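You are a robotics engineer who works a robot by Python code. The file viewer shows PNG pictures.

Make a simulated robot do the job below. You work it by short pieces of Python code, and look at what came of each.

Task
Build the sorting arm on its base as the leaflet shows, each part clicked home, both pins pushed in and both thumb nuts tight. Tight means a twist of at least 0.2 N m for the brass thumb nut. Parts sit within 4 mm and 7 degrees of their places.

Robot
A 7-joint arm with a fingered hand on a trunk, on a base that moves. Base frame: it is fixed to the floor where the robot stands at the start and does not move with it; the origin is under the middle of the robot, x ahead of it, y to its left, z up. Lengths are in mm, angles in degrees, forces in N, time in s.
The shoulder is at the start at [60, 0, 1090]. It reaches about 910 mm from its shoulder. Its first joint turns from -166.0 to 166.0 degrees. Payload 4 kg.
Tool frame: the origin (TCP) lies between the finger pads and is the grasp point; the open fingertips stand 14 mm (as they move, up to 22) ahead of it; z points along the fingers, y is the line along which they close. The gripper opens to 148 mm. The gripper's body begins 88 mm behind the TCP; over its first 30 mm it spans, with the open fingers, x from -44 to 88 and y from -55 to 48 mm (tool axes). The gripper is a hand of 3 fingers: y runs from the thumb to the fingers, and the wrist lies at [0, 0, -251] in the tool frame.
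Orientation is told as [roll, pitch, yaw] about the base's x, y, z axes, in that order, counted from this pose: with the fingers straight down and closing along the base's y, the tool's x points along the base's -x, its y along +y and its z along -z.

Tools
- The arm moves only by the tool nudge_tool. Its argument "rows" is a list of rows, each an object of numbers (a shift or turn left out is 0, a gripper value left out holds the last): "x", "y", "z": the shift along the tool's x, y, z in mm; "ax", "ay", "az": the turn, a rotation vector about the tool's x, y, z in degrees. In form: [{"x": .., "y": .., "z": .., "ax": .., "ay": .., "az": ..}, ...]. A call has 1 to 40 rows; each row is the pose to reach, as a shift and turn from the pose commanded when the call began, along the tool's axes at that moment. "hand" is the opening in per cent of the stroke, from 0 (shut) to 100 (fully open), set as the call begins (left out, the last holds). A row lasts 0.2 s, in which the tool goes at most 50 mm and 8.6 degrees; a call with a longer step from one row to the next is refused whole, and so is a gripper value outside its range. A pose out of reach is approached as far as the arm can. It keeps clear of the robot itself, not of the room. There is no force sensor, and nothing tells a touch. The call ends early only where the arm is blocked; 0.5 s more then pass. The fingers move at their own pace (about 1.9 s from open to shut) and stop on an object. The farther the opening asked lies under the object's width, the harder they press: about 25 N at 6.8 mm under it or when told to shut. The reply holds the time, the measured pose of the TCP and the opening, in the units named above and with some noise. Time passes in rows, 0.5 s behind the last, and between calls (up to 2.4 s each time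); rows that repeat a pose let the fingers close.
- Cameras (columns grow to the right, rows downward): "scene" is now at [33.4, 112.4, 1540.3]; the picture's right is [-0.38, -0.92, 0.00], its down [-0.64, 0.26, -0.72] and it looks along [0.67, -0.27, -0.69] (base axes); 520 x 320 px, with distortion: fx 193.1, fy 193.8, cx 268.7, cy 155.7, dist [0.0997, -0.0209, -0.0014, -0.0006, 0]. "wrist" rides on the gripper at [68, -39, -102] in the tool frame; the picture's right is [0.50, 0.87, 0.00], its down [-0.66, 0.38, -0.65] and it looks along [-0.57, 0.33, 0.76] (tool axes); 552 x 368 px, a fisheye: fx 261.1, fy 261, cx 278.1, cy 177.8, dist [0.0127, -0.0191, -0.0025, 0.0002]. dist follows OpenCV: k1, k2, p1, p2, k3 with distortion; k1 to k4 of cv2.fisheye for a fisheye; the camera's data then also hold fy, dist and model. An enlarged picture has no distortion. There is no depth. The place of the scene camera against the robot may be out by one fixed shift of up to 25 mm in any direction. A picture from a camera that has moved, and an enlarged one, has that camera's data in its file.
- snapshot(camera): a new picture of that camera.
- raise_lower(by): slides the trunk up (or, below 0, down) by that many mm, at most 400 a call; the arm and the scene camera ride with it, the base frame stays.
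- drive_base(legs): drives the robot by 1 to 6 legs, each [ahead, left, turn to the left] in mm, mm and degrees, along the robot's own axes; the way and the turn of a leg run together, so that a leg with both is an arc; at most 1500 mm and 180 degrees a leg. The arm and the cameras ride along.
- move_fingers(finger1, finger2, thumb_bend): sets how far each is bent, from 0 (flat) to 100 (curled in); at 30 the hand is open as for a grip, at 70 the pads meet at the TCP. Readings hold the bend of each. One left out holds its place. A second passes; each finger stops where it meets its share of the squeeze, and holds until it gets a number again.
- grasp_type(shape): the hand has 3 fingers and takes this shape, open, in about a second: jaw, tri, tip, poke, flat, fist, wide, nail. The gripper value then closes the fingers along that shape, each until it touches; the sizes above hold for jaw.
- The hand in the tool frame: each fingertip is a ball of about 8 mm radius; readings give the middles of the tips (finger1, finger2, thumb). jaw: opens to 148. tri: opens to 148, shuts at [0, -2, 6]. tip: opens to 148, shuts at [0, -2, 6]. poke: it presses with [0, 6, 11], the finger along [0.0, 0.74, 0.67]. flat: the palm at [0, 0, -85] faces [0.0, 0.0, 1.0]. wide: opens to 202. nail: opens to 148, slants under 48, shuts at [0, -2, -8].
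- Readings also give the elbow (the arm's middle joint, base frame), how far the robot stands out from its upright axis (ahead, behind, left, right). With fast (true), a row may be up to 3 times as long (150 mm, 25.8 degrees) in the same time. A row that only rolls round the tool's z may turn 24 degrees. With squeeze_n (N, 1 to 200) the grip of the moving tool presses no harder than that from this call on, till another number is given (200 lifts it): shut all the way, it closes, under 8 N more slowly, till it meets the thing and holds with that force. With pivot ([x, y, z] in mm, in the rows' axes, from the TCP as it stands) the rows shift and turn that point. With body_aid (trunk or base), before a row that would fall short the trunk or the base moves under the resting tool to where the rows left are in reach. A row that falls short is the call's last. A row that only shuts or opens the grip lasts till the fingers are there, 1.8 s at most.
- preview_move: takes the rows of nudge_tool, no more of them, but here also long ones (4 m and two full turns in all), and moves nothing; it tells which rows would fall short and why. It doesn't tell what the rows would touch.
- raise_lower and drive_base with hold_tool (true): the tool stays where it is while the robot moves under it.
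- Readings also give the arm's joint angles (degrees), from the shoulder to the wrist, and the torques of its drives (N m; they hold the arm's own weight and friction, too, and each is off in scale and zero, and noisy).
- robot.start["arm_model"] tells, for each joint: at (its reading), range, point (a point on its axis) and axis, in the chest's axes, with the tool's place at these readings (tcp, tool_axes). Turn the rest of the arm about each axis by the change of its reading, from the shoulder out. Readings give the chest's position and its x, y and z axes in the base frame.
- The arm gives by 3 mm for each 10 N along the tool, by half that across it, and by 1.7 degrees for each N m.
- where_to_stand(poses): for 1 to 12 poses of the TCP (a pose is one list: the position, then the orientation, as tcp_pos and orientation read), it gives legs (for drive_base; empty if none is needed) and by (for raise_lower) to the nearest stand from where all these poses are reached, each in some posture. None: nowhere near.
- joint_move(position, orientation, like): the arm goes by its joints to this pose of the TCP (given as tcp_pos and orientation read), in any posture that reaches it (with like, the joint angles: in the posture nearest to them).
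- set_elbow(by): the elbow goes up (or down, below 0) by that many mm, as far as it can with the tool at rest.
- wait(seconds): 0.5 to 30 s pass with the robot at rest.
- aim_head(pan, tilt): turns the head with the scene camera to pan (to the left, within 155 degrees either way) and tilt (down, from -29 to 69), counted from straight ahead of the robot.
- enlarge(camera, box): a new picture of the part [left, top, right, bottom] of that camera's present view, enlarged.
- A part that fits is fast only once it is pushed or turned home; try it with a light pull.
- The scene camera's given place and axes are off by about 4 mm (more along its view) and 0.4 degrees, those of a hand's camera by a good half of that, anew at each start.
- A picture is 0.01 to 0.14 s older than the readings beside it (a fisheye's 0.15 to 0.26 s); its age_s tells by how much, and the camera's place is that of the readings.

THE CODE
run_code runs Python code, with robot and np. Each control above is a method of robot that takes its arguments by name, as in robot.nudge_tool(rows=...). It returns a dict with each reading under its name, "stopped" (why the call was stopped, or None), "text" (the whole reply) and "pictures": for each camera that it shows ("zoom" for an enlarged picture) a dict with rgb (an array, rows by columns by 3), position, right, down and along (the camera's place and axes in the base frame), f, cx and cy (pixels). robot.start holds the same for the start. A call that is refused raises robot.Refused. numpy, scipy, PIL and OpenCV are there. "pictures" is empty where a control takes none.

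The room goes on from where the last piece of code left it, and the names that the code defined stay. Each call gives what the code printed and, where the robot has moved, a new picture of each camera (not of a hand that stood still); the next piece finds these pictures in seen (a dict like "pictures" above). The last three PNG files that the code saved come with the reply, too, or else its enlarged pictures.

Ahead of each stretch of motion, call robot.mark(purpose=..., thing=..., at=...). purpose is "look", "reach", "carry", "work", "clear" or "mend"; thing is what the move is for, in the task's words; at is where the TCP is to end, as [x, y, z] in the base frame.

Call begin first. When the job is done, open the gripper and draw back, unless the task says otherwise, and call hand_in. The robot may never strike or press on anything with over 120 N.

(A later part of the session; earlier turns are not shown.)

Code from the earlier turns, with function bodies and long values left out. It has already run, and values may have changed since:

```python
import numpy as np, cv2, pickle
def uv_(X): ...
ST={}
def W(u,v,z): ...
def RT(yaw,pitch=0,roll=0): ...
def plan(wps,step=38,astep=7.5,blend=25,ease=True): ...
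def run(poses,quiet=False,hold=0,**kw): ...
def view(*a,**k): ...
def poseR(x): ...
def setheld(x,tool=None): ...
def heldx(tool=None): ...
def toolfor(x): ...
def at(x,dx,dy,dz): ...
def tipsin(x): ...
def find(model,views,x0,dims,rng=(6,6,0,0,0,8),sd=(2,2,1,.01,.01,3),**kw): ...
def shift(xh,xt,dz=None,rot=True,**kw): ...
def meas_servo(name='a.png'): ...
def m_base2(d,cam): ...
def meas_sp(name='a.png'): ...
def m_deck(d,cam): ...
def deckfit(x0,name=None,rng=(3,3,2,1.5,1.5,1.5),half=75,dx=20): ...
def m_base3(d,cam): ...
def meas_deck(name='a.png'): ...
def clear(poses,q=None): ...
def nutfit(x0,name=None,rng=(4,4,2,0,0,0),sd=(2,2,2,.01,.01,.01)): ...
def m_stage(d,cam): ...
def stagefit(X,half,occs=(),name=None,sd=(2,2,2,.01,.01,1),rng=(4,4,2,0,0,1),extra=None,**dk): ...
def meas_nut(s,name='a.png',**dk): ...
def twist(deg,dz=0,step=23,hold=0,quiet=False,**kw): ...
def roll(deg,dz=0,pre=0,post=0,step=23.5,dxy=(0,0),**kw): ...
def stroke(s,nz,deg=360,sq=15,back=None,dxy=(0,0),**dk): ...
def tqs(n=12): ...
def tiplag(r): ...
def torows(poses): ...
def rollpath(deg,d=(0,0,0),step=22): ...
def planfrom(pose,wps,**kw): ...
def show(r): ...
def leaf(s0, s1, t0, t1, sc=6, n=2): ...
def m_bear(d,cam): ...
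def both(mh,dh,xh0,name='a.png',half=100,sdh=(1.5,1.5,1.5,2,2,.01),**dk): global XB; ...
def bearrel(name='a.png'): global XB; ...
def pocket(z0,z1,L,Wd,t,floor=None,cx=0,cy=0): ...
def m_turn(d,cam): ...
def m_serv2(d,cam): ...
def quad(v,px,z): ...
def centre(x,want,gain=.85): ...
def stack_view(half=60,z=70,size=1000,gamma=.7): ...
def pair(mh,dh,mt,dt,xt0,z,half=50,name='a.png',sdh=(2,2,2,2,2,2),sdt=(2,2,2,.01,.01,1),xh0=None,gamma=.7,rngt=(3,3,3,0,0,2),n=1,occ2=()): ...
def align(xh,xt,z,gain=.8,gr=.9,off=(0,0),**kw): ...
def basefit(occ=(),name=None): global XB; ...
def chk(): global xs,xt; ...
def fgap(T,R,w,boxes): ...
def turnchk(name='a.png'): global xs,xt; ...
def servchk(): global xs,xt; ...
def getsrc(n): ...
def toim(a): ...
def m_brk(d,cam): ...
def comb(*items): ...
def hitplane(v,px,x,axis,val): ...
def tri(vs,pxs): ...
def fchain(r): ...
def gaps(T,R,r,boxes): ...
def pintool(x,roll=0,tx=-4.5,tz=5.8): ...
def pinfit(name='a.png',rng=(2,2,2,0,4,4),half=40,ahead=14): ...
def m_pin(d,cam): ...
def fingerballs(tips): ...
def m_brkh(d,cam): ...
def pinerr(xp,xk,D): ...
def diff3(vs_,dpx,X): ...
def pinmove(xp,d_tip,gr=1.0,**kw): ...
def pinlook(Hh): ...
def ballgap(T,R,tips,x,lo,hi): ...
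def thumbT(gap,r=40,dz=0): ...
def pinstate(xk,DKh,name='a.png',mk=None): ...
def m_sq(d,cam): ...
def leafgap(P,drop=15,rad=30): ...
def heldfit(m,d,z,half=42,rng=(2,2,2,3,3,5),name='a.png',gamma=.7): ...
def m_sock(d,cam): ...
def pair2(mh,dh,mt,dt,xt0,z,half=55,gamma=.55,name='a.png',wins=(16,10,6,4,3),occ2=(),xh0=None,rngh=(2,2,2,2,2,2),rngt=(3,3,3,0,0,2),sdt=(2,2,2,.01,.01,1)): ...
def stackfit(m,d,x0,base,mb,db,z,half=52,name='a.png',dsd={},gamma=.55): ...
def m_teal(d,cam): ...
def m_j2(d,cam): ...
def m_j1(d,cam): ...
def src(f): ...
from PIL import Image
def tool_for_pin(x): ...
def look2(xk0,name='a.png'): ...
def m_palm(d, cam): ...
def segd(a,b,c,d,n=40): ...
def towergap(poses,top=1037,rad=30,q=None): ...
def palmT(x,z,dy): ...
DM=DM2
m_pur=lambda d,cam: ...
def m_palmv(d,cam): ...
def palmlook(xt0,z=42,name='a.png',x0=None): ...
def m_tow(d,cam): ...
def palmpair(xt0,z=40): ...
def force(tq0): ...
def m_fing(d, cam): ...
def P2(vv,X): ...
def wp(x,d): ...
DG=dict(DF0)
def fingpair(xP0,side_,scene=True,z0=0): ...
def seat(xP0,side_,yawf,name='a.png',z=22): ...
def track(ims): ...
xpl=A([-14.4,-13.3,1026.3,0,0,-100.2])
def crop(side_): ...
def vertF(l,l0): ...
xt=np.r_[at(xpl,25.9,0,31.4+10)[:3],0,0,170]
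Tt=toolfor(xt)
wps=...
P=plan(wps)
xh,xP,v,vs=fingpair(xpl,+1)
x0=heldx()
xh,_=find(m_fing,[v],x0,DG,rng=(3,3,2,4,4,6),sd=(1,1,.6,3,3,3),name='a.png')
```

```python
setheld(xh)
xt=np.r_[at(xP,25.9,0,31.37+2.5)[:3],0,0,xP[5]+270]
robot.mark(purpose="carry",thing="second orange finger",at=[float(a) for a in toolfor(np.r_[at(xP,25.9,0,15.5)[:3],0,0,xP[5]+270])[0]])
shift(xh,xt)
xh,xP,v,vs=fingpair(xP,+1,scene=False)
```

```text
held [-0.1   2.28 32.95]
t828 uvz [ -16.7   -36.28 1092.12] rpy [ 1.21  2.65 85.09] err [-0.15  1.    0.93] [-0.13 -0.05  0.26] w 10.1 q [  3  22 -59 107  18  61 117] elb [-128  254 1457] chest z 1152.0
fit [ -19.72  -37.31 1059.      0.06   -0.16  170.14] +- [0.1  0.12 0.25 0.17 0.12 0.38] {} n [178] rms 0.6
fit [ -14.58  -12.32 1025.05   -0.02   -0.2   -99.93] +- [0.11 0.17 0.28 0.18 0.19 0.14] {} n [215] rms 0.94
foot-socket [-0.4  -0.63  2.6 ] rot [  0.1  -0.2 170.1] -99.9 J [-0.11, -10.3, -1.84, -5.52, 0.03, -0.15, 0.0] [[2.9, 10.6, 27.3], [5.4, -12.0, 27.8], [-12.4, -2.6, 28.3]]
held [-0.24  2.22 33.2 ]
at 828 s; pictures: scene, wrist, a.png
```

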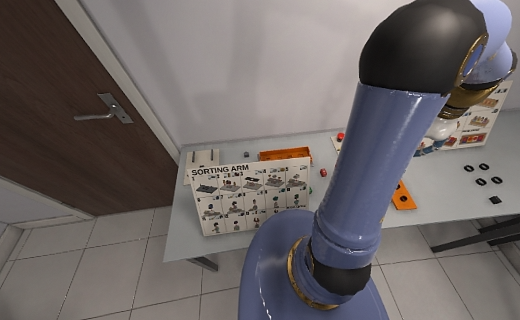

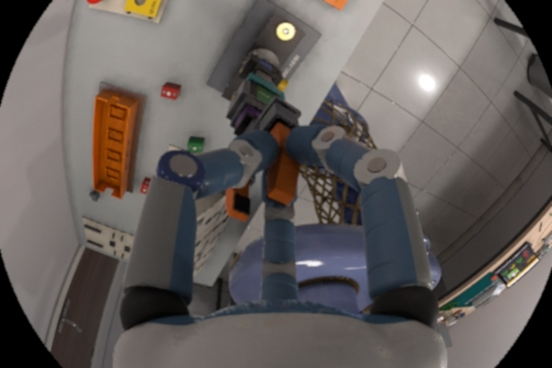

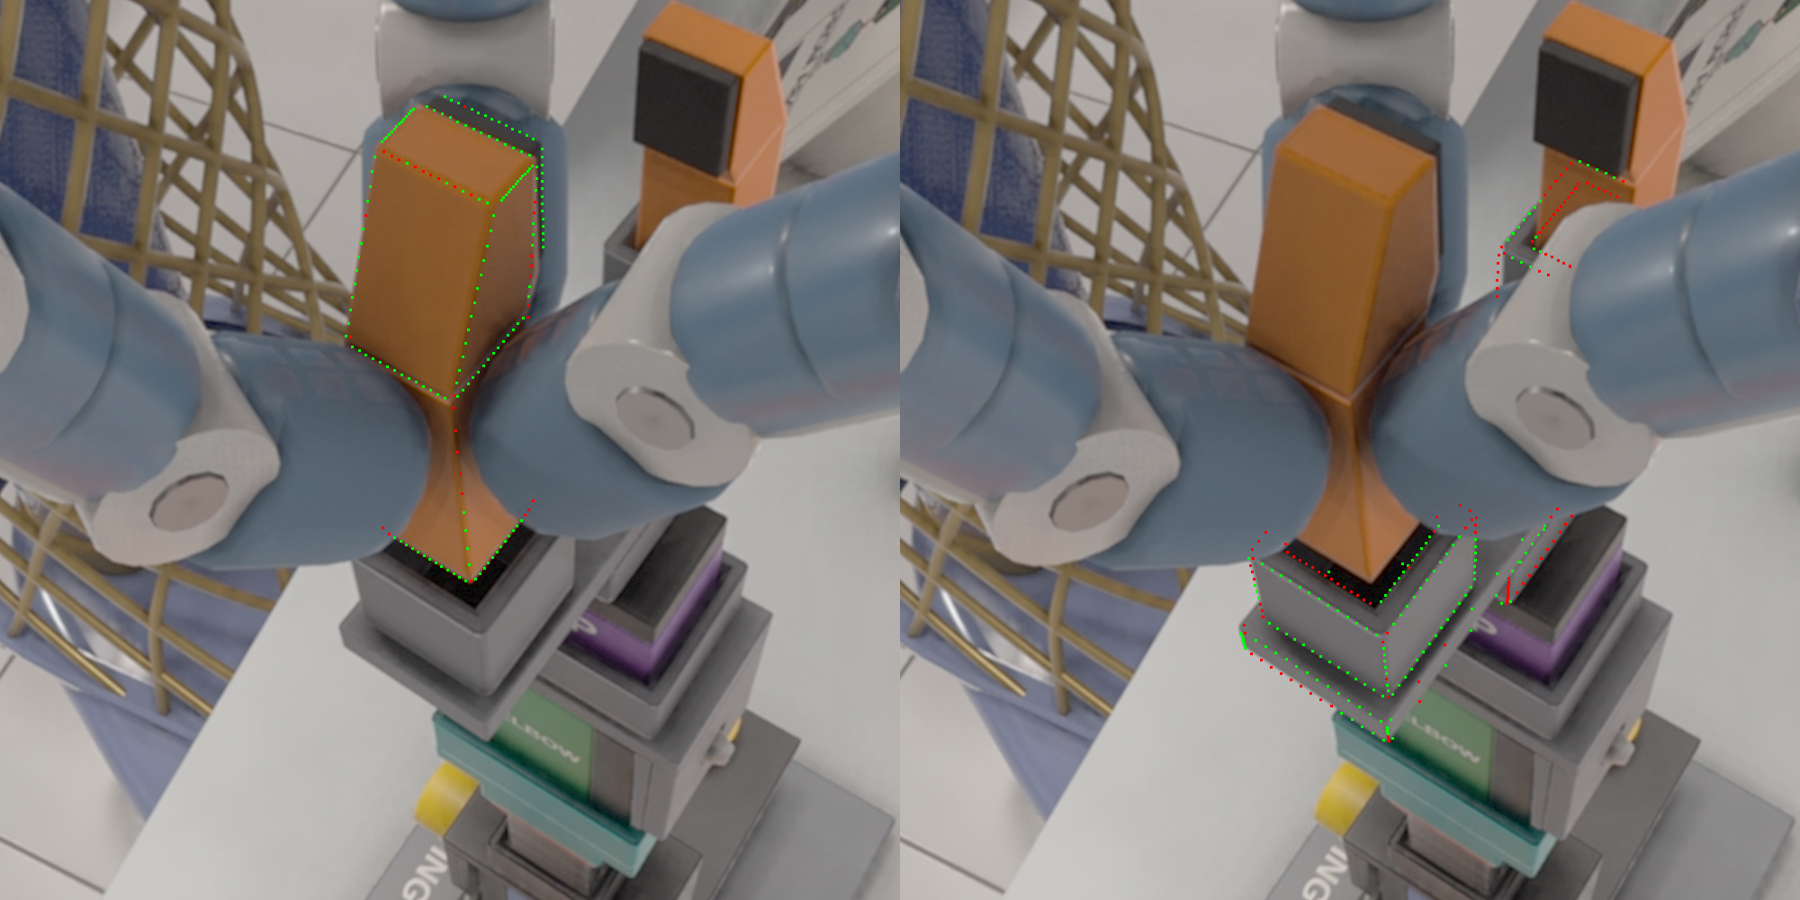

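```python
tq0=ST['r']['joint torques']
p=uv_(ST['cT']); R_=ST['cR']
run([(W(p[0]+0.5,p[1]-0.4,p[2]-1),R_),(W(p[0]+0.5,p[1]-0.4,p[2]-4),R_),(W(p[0]+0.5,p[1]-0.4,p[2]-8),R_)])
force(tq0); print(uv_(ST['cT']))
xh,xP,v,vs=fingpair(xP,+1,scene=False,z0=8)
```

```text
t829 uvz [ -14.94  -37.6  1081.44] rpy [ 1.06  2.71 85.1 ] err [ 1.11  0.08 -1.75] [-0.22 -0.2   0.27] w 10.2 q [  3  22 -58 108  19  60 116] elb [-127  250 1458] chest z 1152.0
force by hand (u,v,z) [-0.1 -0.1 -0.3]
[ -16.05  -37.68 1083.19]
fit [ -17.96  -38.89 1048.25   -0.36   -0.15  170.52] +- [0.21 0.3  0.28 0.51 0.29 0.45] {} n [156] rms 0.65
fit [ -13.02  -14.49 1026.01    0.05   -0.21 -100.23] +- [0.1  0.16 0.25 0.16 0.18 0.11] {} n [185] rms 0.73
foot-socket [-1.04 -0.46 -9.09] rot [ -0.4  -0.1 170.5] -100.2 J [-0.59, -10.13, -2.22, -5.32, -0.03, -0.17, 0.04] [[3.0, 10.5, 27.3], [5.3, -12.0, 27.9], [-12.4, -2.5, 28.4]]
held [-0.03  2.28 33.27]
at 829 s; pictures: scene, wrist, a.png
```

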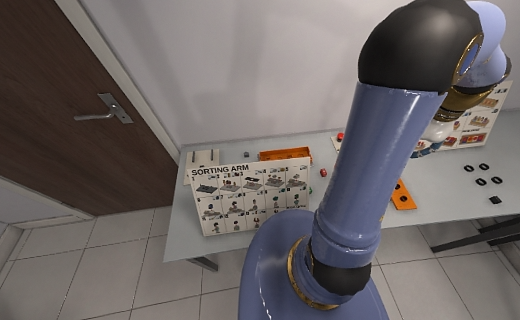

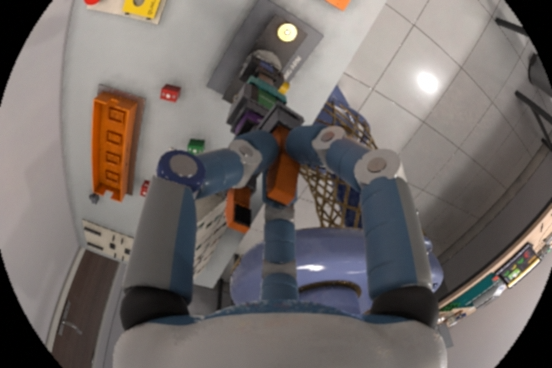

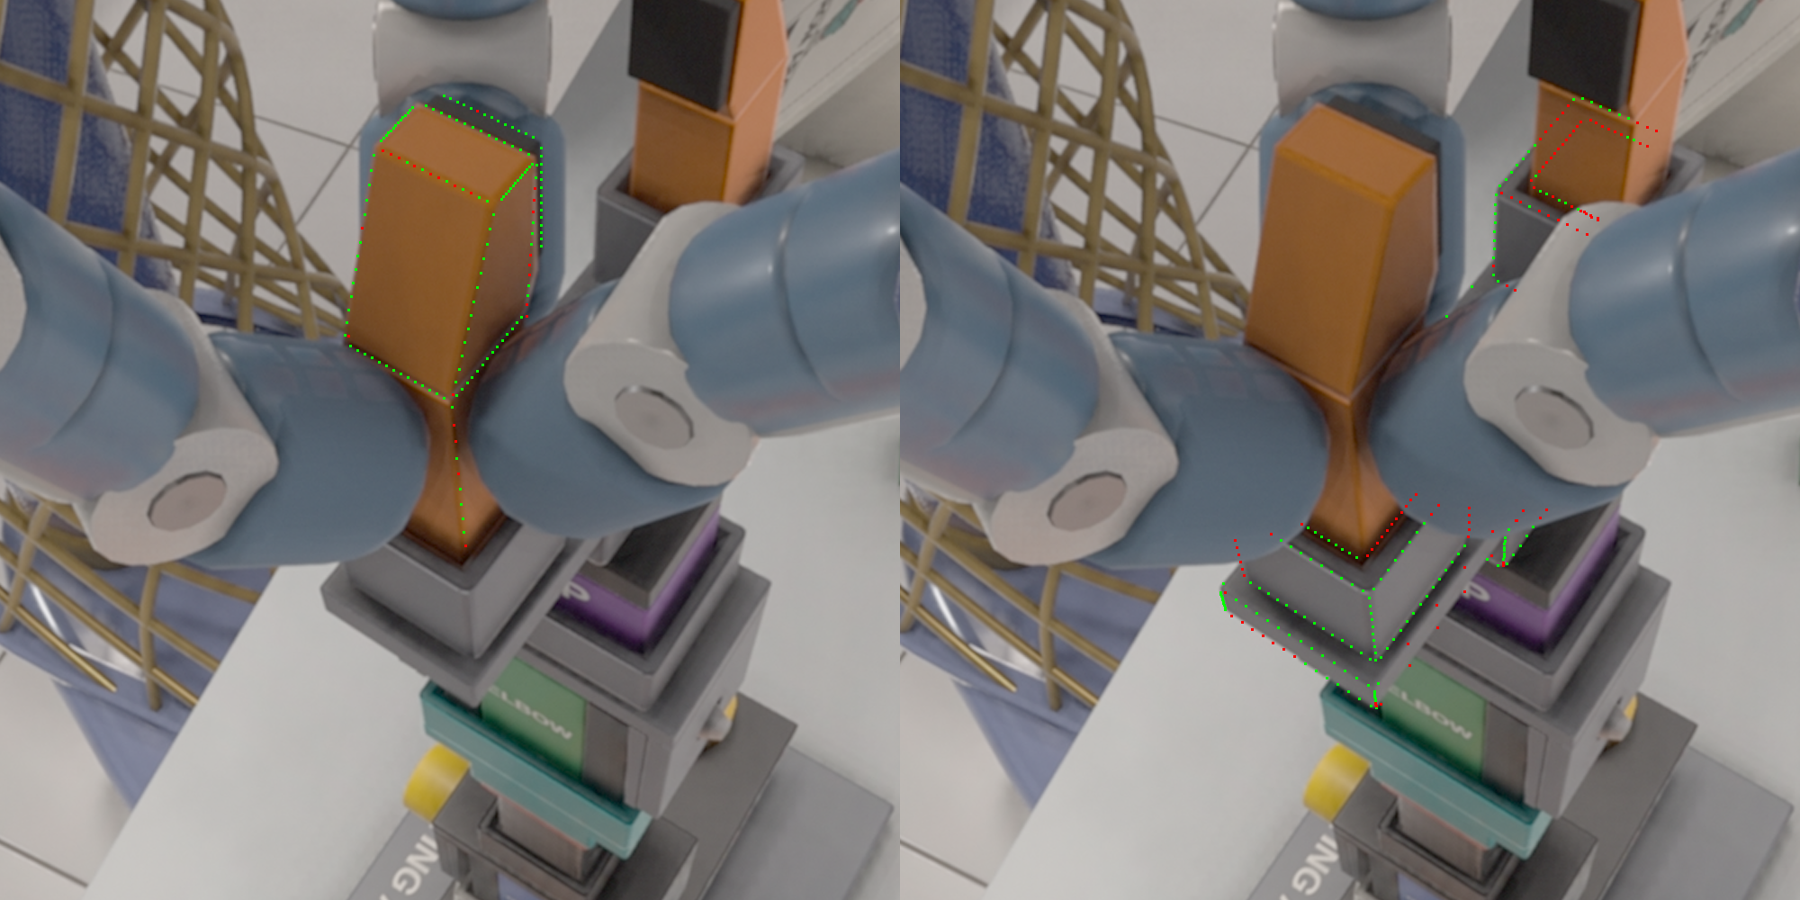

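```python
robot.mark(purpose="work",thing="second orange finger, press home",at=[float(a) for a in W(-16,-37.9,1071)])
tq0=ST['r']['joint torques']
p=uv_(ST['cT']); R_=ST['cR']
run([(W(p[0],p[1]-0.3,z),R_) for z in (1080,1077,1074.5,1072.5)])
force(tq0); print(uv_(ST['cT']), ST['r']['fingertips'])
xh,xP,v,vs=fingpair(xP,+1,scene=False,z0=16)
```

```text
t830 uvz [ -15.13  -37.72 1073.81] rpy [ 1.05  2.83 85.07] err [0.92 0.26 1.31] [-0.33 -0.19  0.25] w 9.9 q [  4  23 -58 108  20  59 116] elb [-122  246 1456] chest z 1152.1
force by hand (u,v,z) [ 0.1  0.5 -7.1]
[ -16.05  -37.98 1072.5 ] [[10.9, 6.2, 4.9], [-10.0, 6.6, 5.0], [-0.4, -9.7, 4.6]]
fit [ -18.26  -38.88 1041.03    0.27    0.55  170.62] +- [0.21 0.33 0.27 0.51 0.28 0.46] {} n [150] rms 0.63
fit [ -13.73  -13.36 1025.43   -0.06   -0.27 -100.57] +- [0.13 0.2  0.23 0.21 0.24 0.13] {} n [127] rms 0.71
foot-socket [  0.02   0.3  -15.77] rot [  0.3   0.5 170.6] -100.6 J [-0.18, -8.25, -1.1, -3.17, 0.19, 0.04, -0.01] [[2.8, 9.8, 28.5], [4.8, -10.9, 27.3], [-12.2, -2.7, 28.1]]
held [-0.19  2.42 32.85]
at 830 s; pictures: scene, wrist, a.png
```

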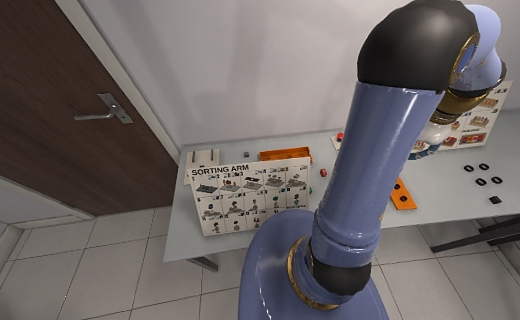

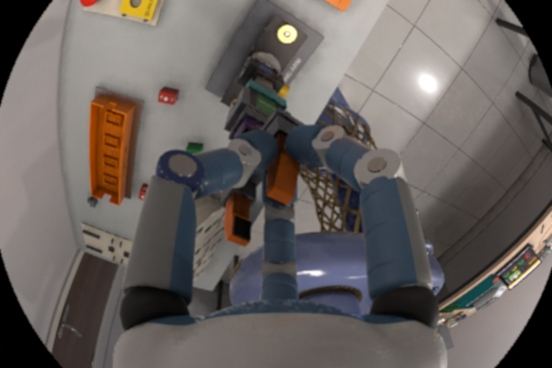

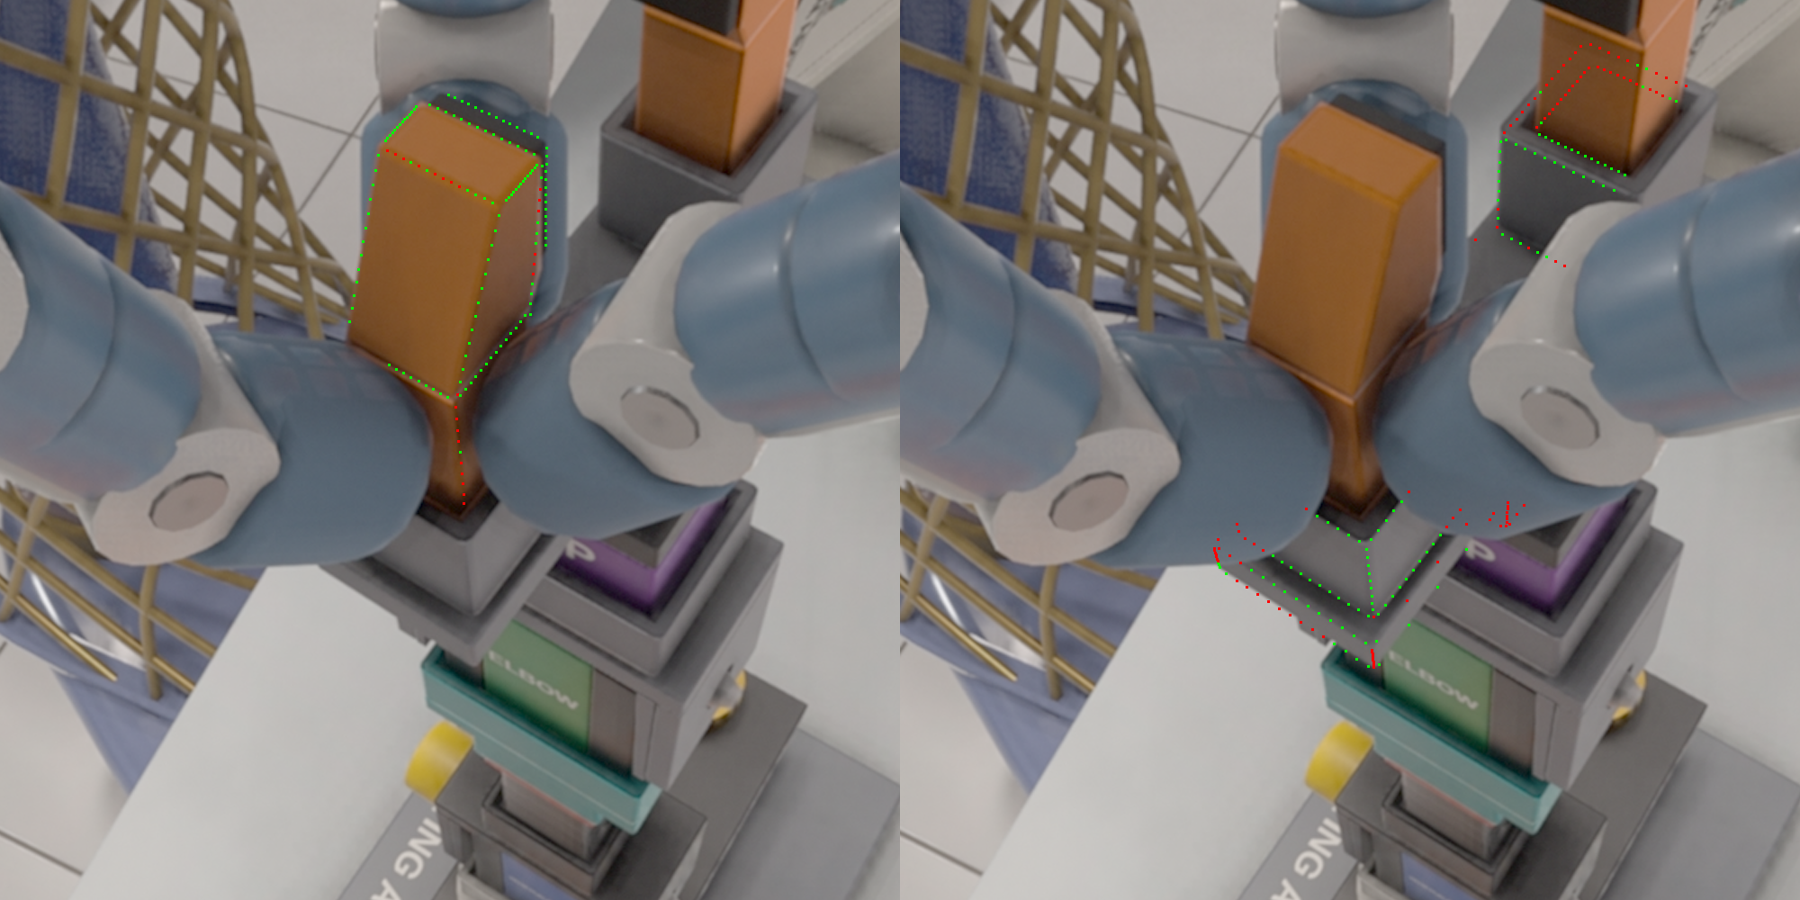

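```python
p=uv_(ST['cT']); R_=ST['cR']
ims=[crop(+1)]
run([(W(p[0],p[1],z),R_) for z in (1071.4,1070.4)],hold=1)
force(tq0); print(uv_(ST['cT']), ST['r']['fingertips'])
xh,xP2,v,vs=fingpair(xP,+1,scene=False,z0=16)
```

```text
t831 uvz [ -17.    -37.65 1073.11] rpy [ 1.15  2.8  85.16] err [-0.95  0.32  2.71] [-0.29 -0.1   0.33] w 10.0 q [  4  23 -57 108  20  59 116] elb [-122  246 1456] chest z 1152.1
force by hand (u,v,z) [  0.2   1.2 -10.9]
[ -16.05  -37.98 1070.4 ] [[10.9, 6.2, 4.9], [-9.9, 6.7, 4.5], [-0.4, -9.7, 4.6]]
fit [ -20.22  -38.63 1040.57    0.58    0.58  170.79] +- [0.21 0.32 0.28 0.52 0.28 0.46] {} n [149] rms 0.63
fit [ -15.63  -13.18 1024.93   -0.14   -0.34 -100.55] +- [0.13 0.2  0.23 0.21 0.25 0.13] {} n [120] rms 0.73
foot-socket [ -0.01   0.25 -15.77] rot [  0.6   0.6 170.8] -100.5 J [-0.74, -6.9, -0.6, -2.14, 0.26, 0.24, 0.03] [[2.7, 9.8, 28.4], [4.8, -10.8, 27.6], [-12.3, -2.6, 27.9]]
held [-0.34  2.47 32.62]
at 831 s; pictures: scene, wrist, a.png
```

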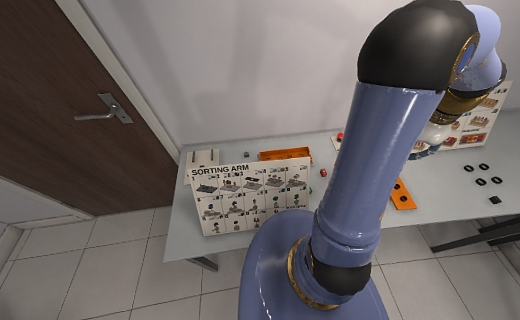

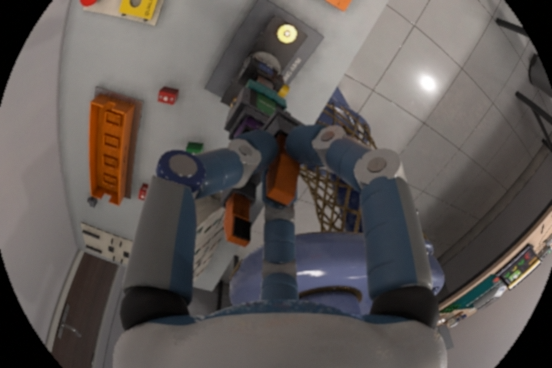

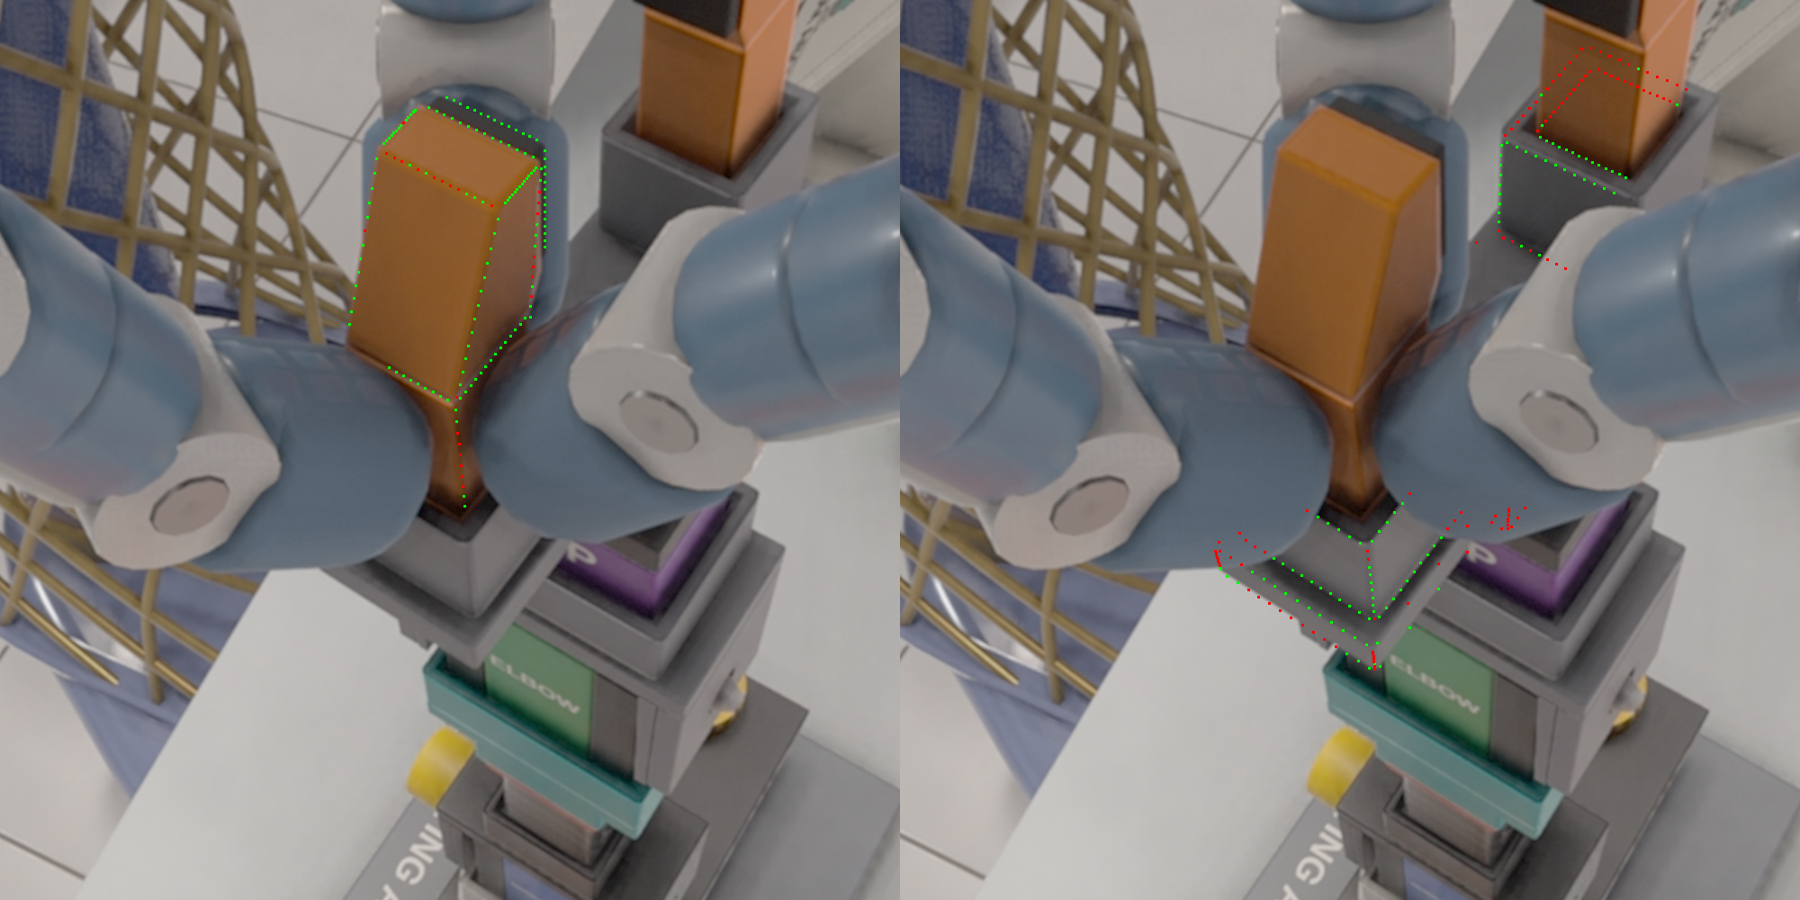

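```python
p=uv_(ST['cT']); R_=ST['cR']
run([(W(p[0],p[1],1069.3),R_)],hold=1)
force(tq0)
robot.mark(purpose="work",thing="second orange finger, light pull",at=[float(a) for a in W(p[0],p[1],1077)])
run([(W(p[0],p[1],z),R_) for z in (1072,1075,1076.8)])
force(tq0)
xh,xP2,v,vs=fingpair(xP,+1,scene=False,z0=16)
```

```text
t832 uvz [ -15.63  -36.63 1073.49] rpy [ 1.1   2.88 85.07] err [0.42 1.34 4.19] [-0.38 -0.14  0.24] w 10.0 q [  4  23 -57 108  20  59 116] elb [-122  250 1453] chest z 1152.0
force by hand (u,v,z) [  0.5   1.3 -12. ]
t833 uvz [ -15.01  -36.55 1077.44] rpy [ 1.03  2.69 85.04] err [1.04 1.43 0.64] [-0.2  -0.23  0.22] w 10.1 q [  4  23 -58 108  19  59 116] elb [-121  249 1454] chest z 1151.9
force by hand (u,v,z) [ 0.2  0.2 -0.8]
fit [ -18.17  -37.31 1044.37    0.74    0.85  170.91] +- [0.21 0.33 0.28 0.51 0.29 0.44] {} n [149] rms 0.62
fit [ -14.26  -12.13 1026.75   -0.24   -0.29  -99.73] +- [0.14 0.18 0.22 0.21 0.24 0.15] {} n [139] rms 0.79
foot-socket [ -0.36   0.5  -13.83] rot [  0.7   0.8 170.9] -99.7 J [-0.09, -9.62, -1.84, -5.48, 0.1, -0.06, 0.02] [[3.0, 10.0, 28.9], [4.9, -10.2, 27.8], [-12.1, -2.4, 28.5]]
held [-0.52  2.49 33.13]
at 833 s; pictures: scene, wrist, a.png
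```

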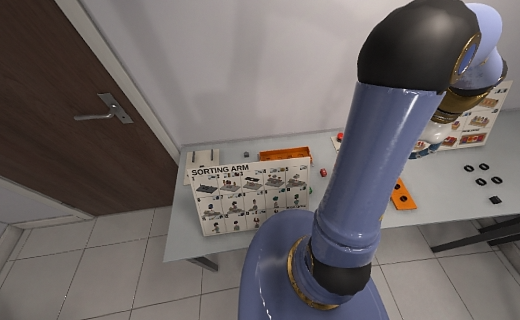

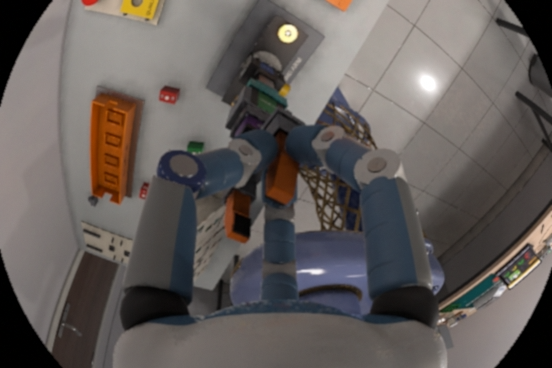

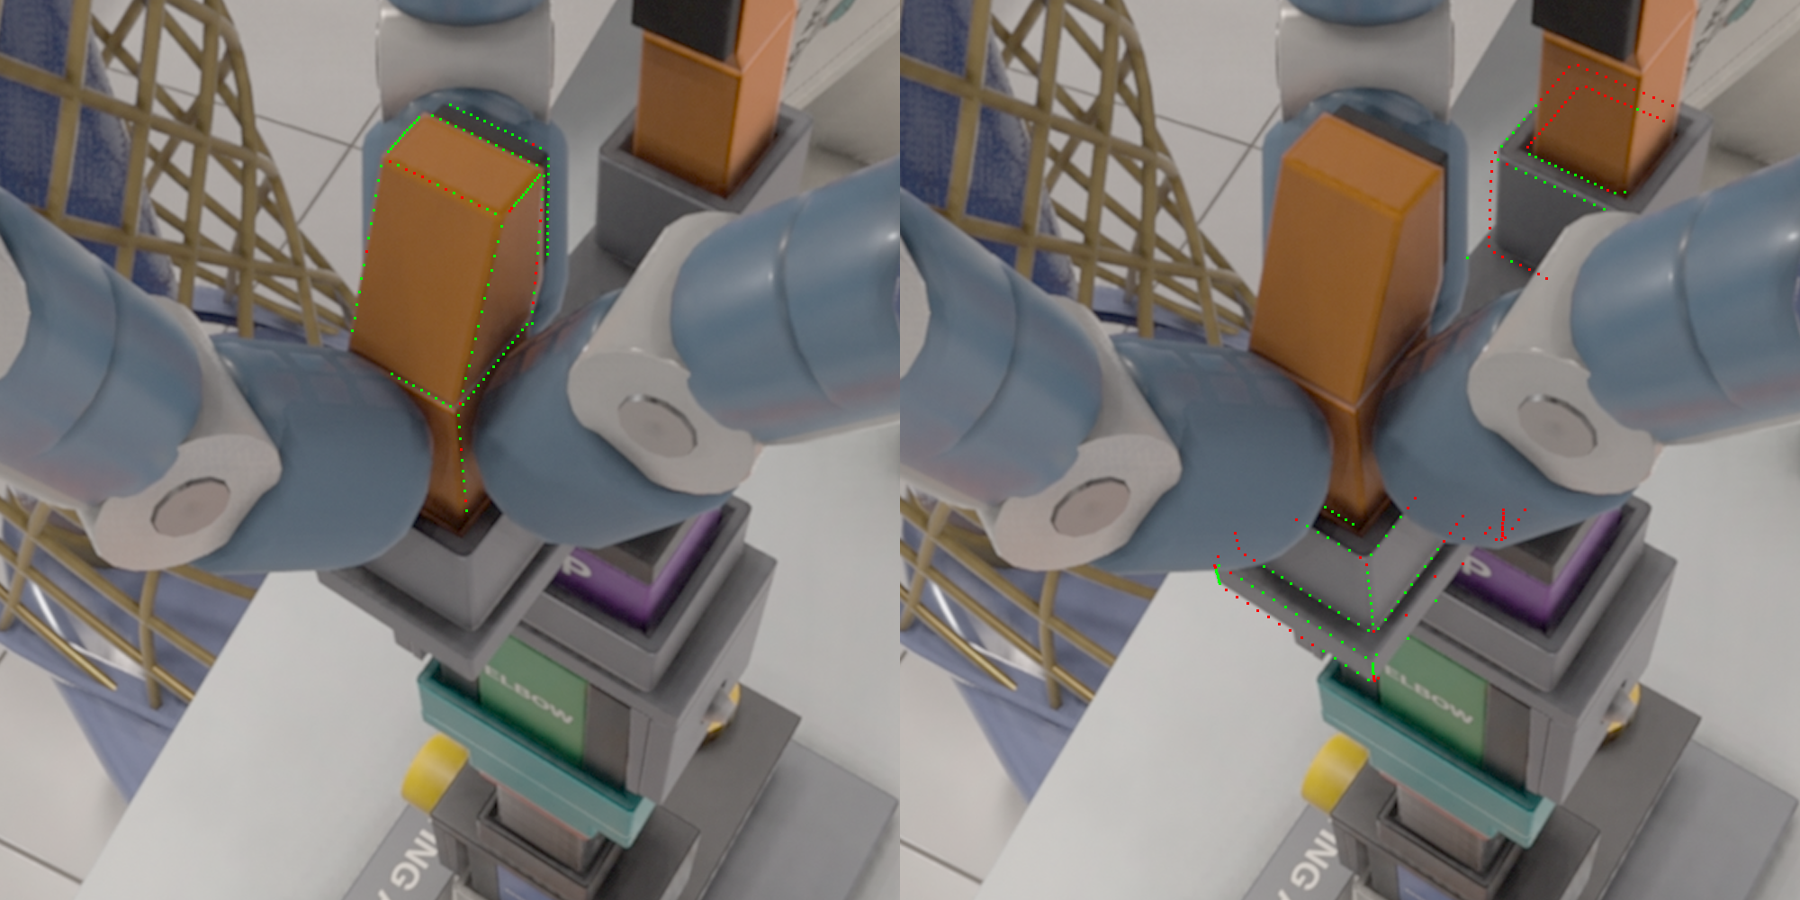

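```python
im=leaf(0,1,0,1,sc=4,n=3); print(im.size); im.save('a.png')
im=leaf(0.35,0.85,0.62,1.0,sc=9,n=4); print(im.size); im.save('b.png')
```

```text
(1724, 1204)
(1939, 1029)
at 833 s; pictures: a.png, b.png
```

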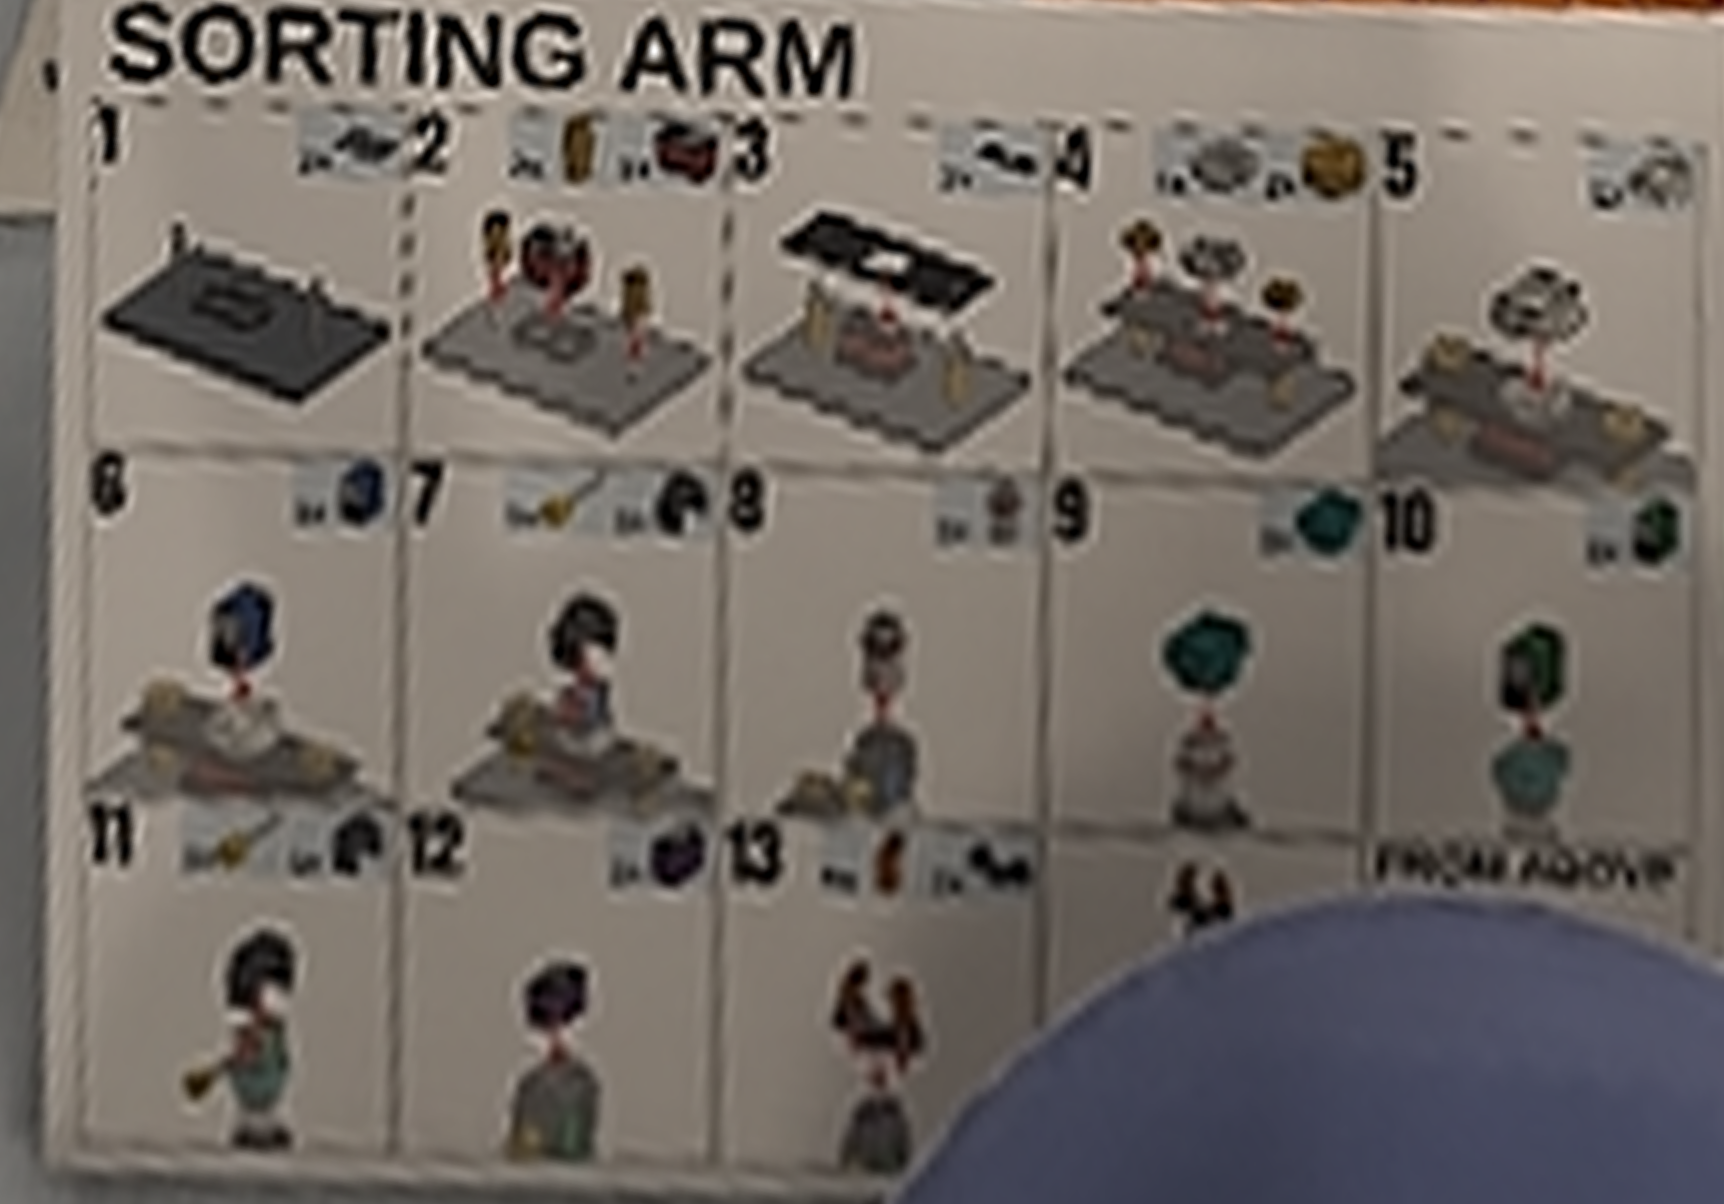

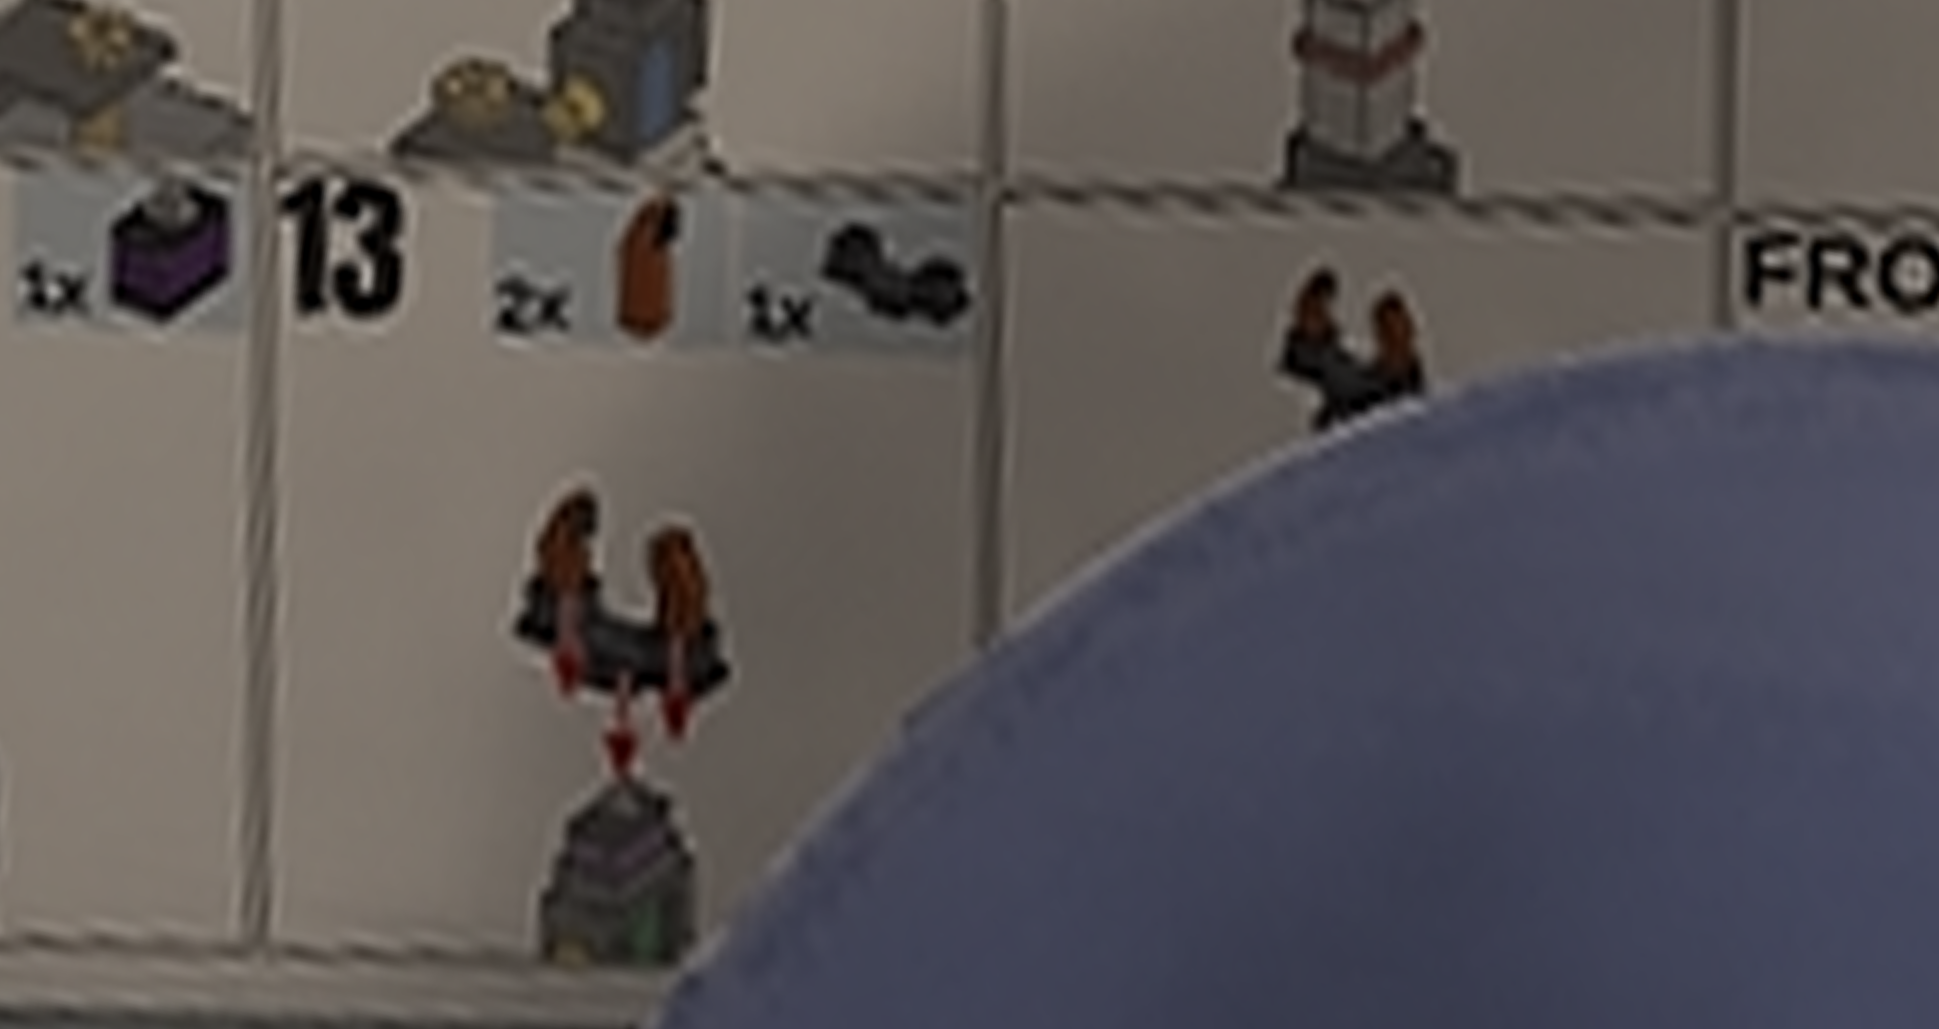

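```python
print(DM)
p=uv_(ST['cT']); R_=ST['cR']
robot.mark(purpose="mend",thing="second orange finger, lift clear",at=[float(a) for a in W(p[0],p[1],1100)])
run([(W(p[0],p[1],z),R_) for z in (1081,1088,1095,1100)])
xh,xP,v,vs=fingpair(xP,+1,scene=False)
vz=view(wp(xP,(25.9,0,27)),18,size=1100,gamma=.3,n=8,name='b.png')
```

```text
{'hh': np.float64(8.71775176305487), 'tb': np.float64(5.997432421098298), 'hs': np.float64(16.64685881072871), 'L': np.float64(75.42872169501305), 'W': np.float64(21.507654632835965), 'HL': np.float64(21.831169216659276), 'HW': np.float64(21.211124159631623), 'S': np.float64(18.320108429232196), 't': np.float64(2.7028160288657403), 'ti': np.float64(2.706322753407093), 'c': np.float64(25.88855195230203)}
t834 uvz [ -14.56  -37.11 1099.24] rpy [ 1.04  2.7  84.61] err [ 1.49  0.87 -0.76] [-0.21 -0.22 -0.21] w 10.1 q [  2  21 -59 106  17  63 118] elb [-132  253 1457] chest z 1152.0
fit [ -17.44  -37.77 1066.21    0.5    -0.04  170.58] +- [0.1  0.13 0.25 0.17 0.12 0.38] {} n [171] rms 0.61
fit [ -14.98  -13.49 1026.03    0.01   -0.33  -99.8 ] +- [0.13 0.18 0.36 0.2  0.18 0.16] {} n [226] rms 0.89
foot-socket [-1.6   1.94  8.83] rot [  0.5  -0.  170.6] -99.8 J [-0.06, -9.04, -1.97, -5.72, 0.03, -0.09, -0.03] [[2.8, 10.1, 28.8], [4.7, -10.0, 27.8], [-12.3, -2.2, 28.2]]
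held [-0.62  2.21 33.08]
at 834 s; pictures: scene, wrist, a.png, b.png
```

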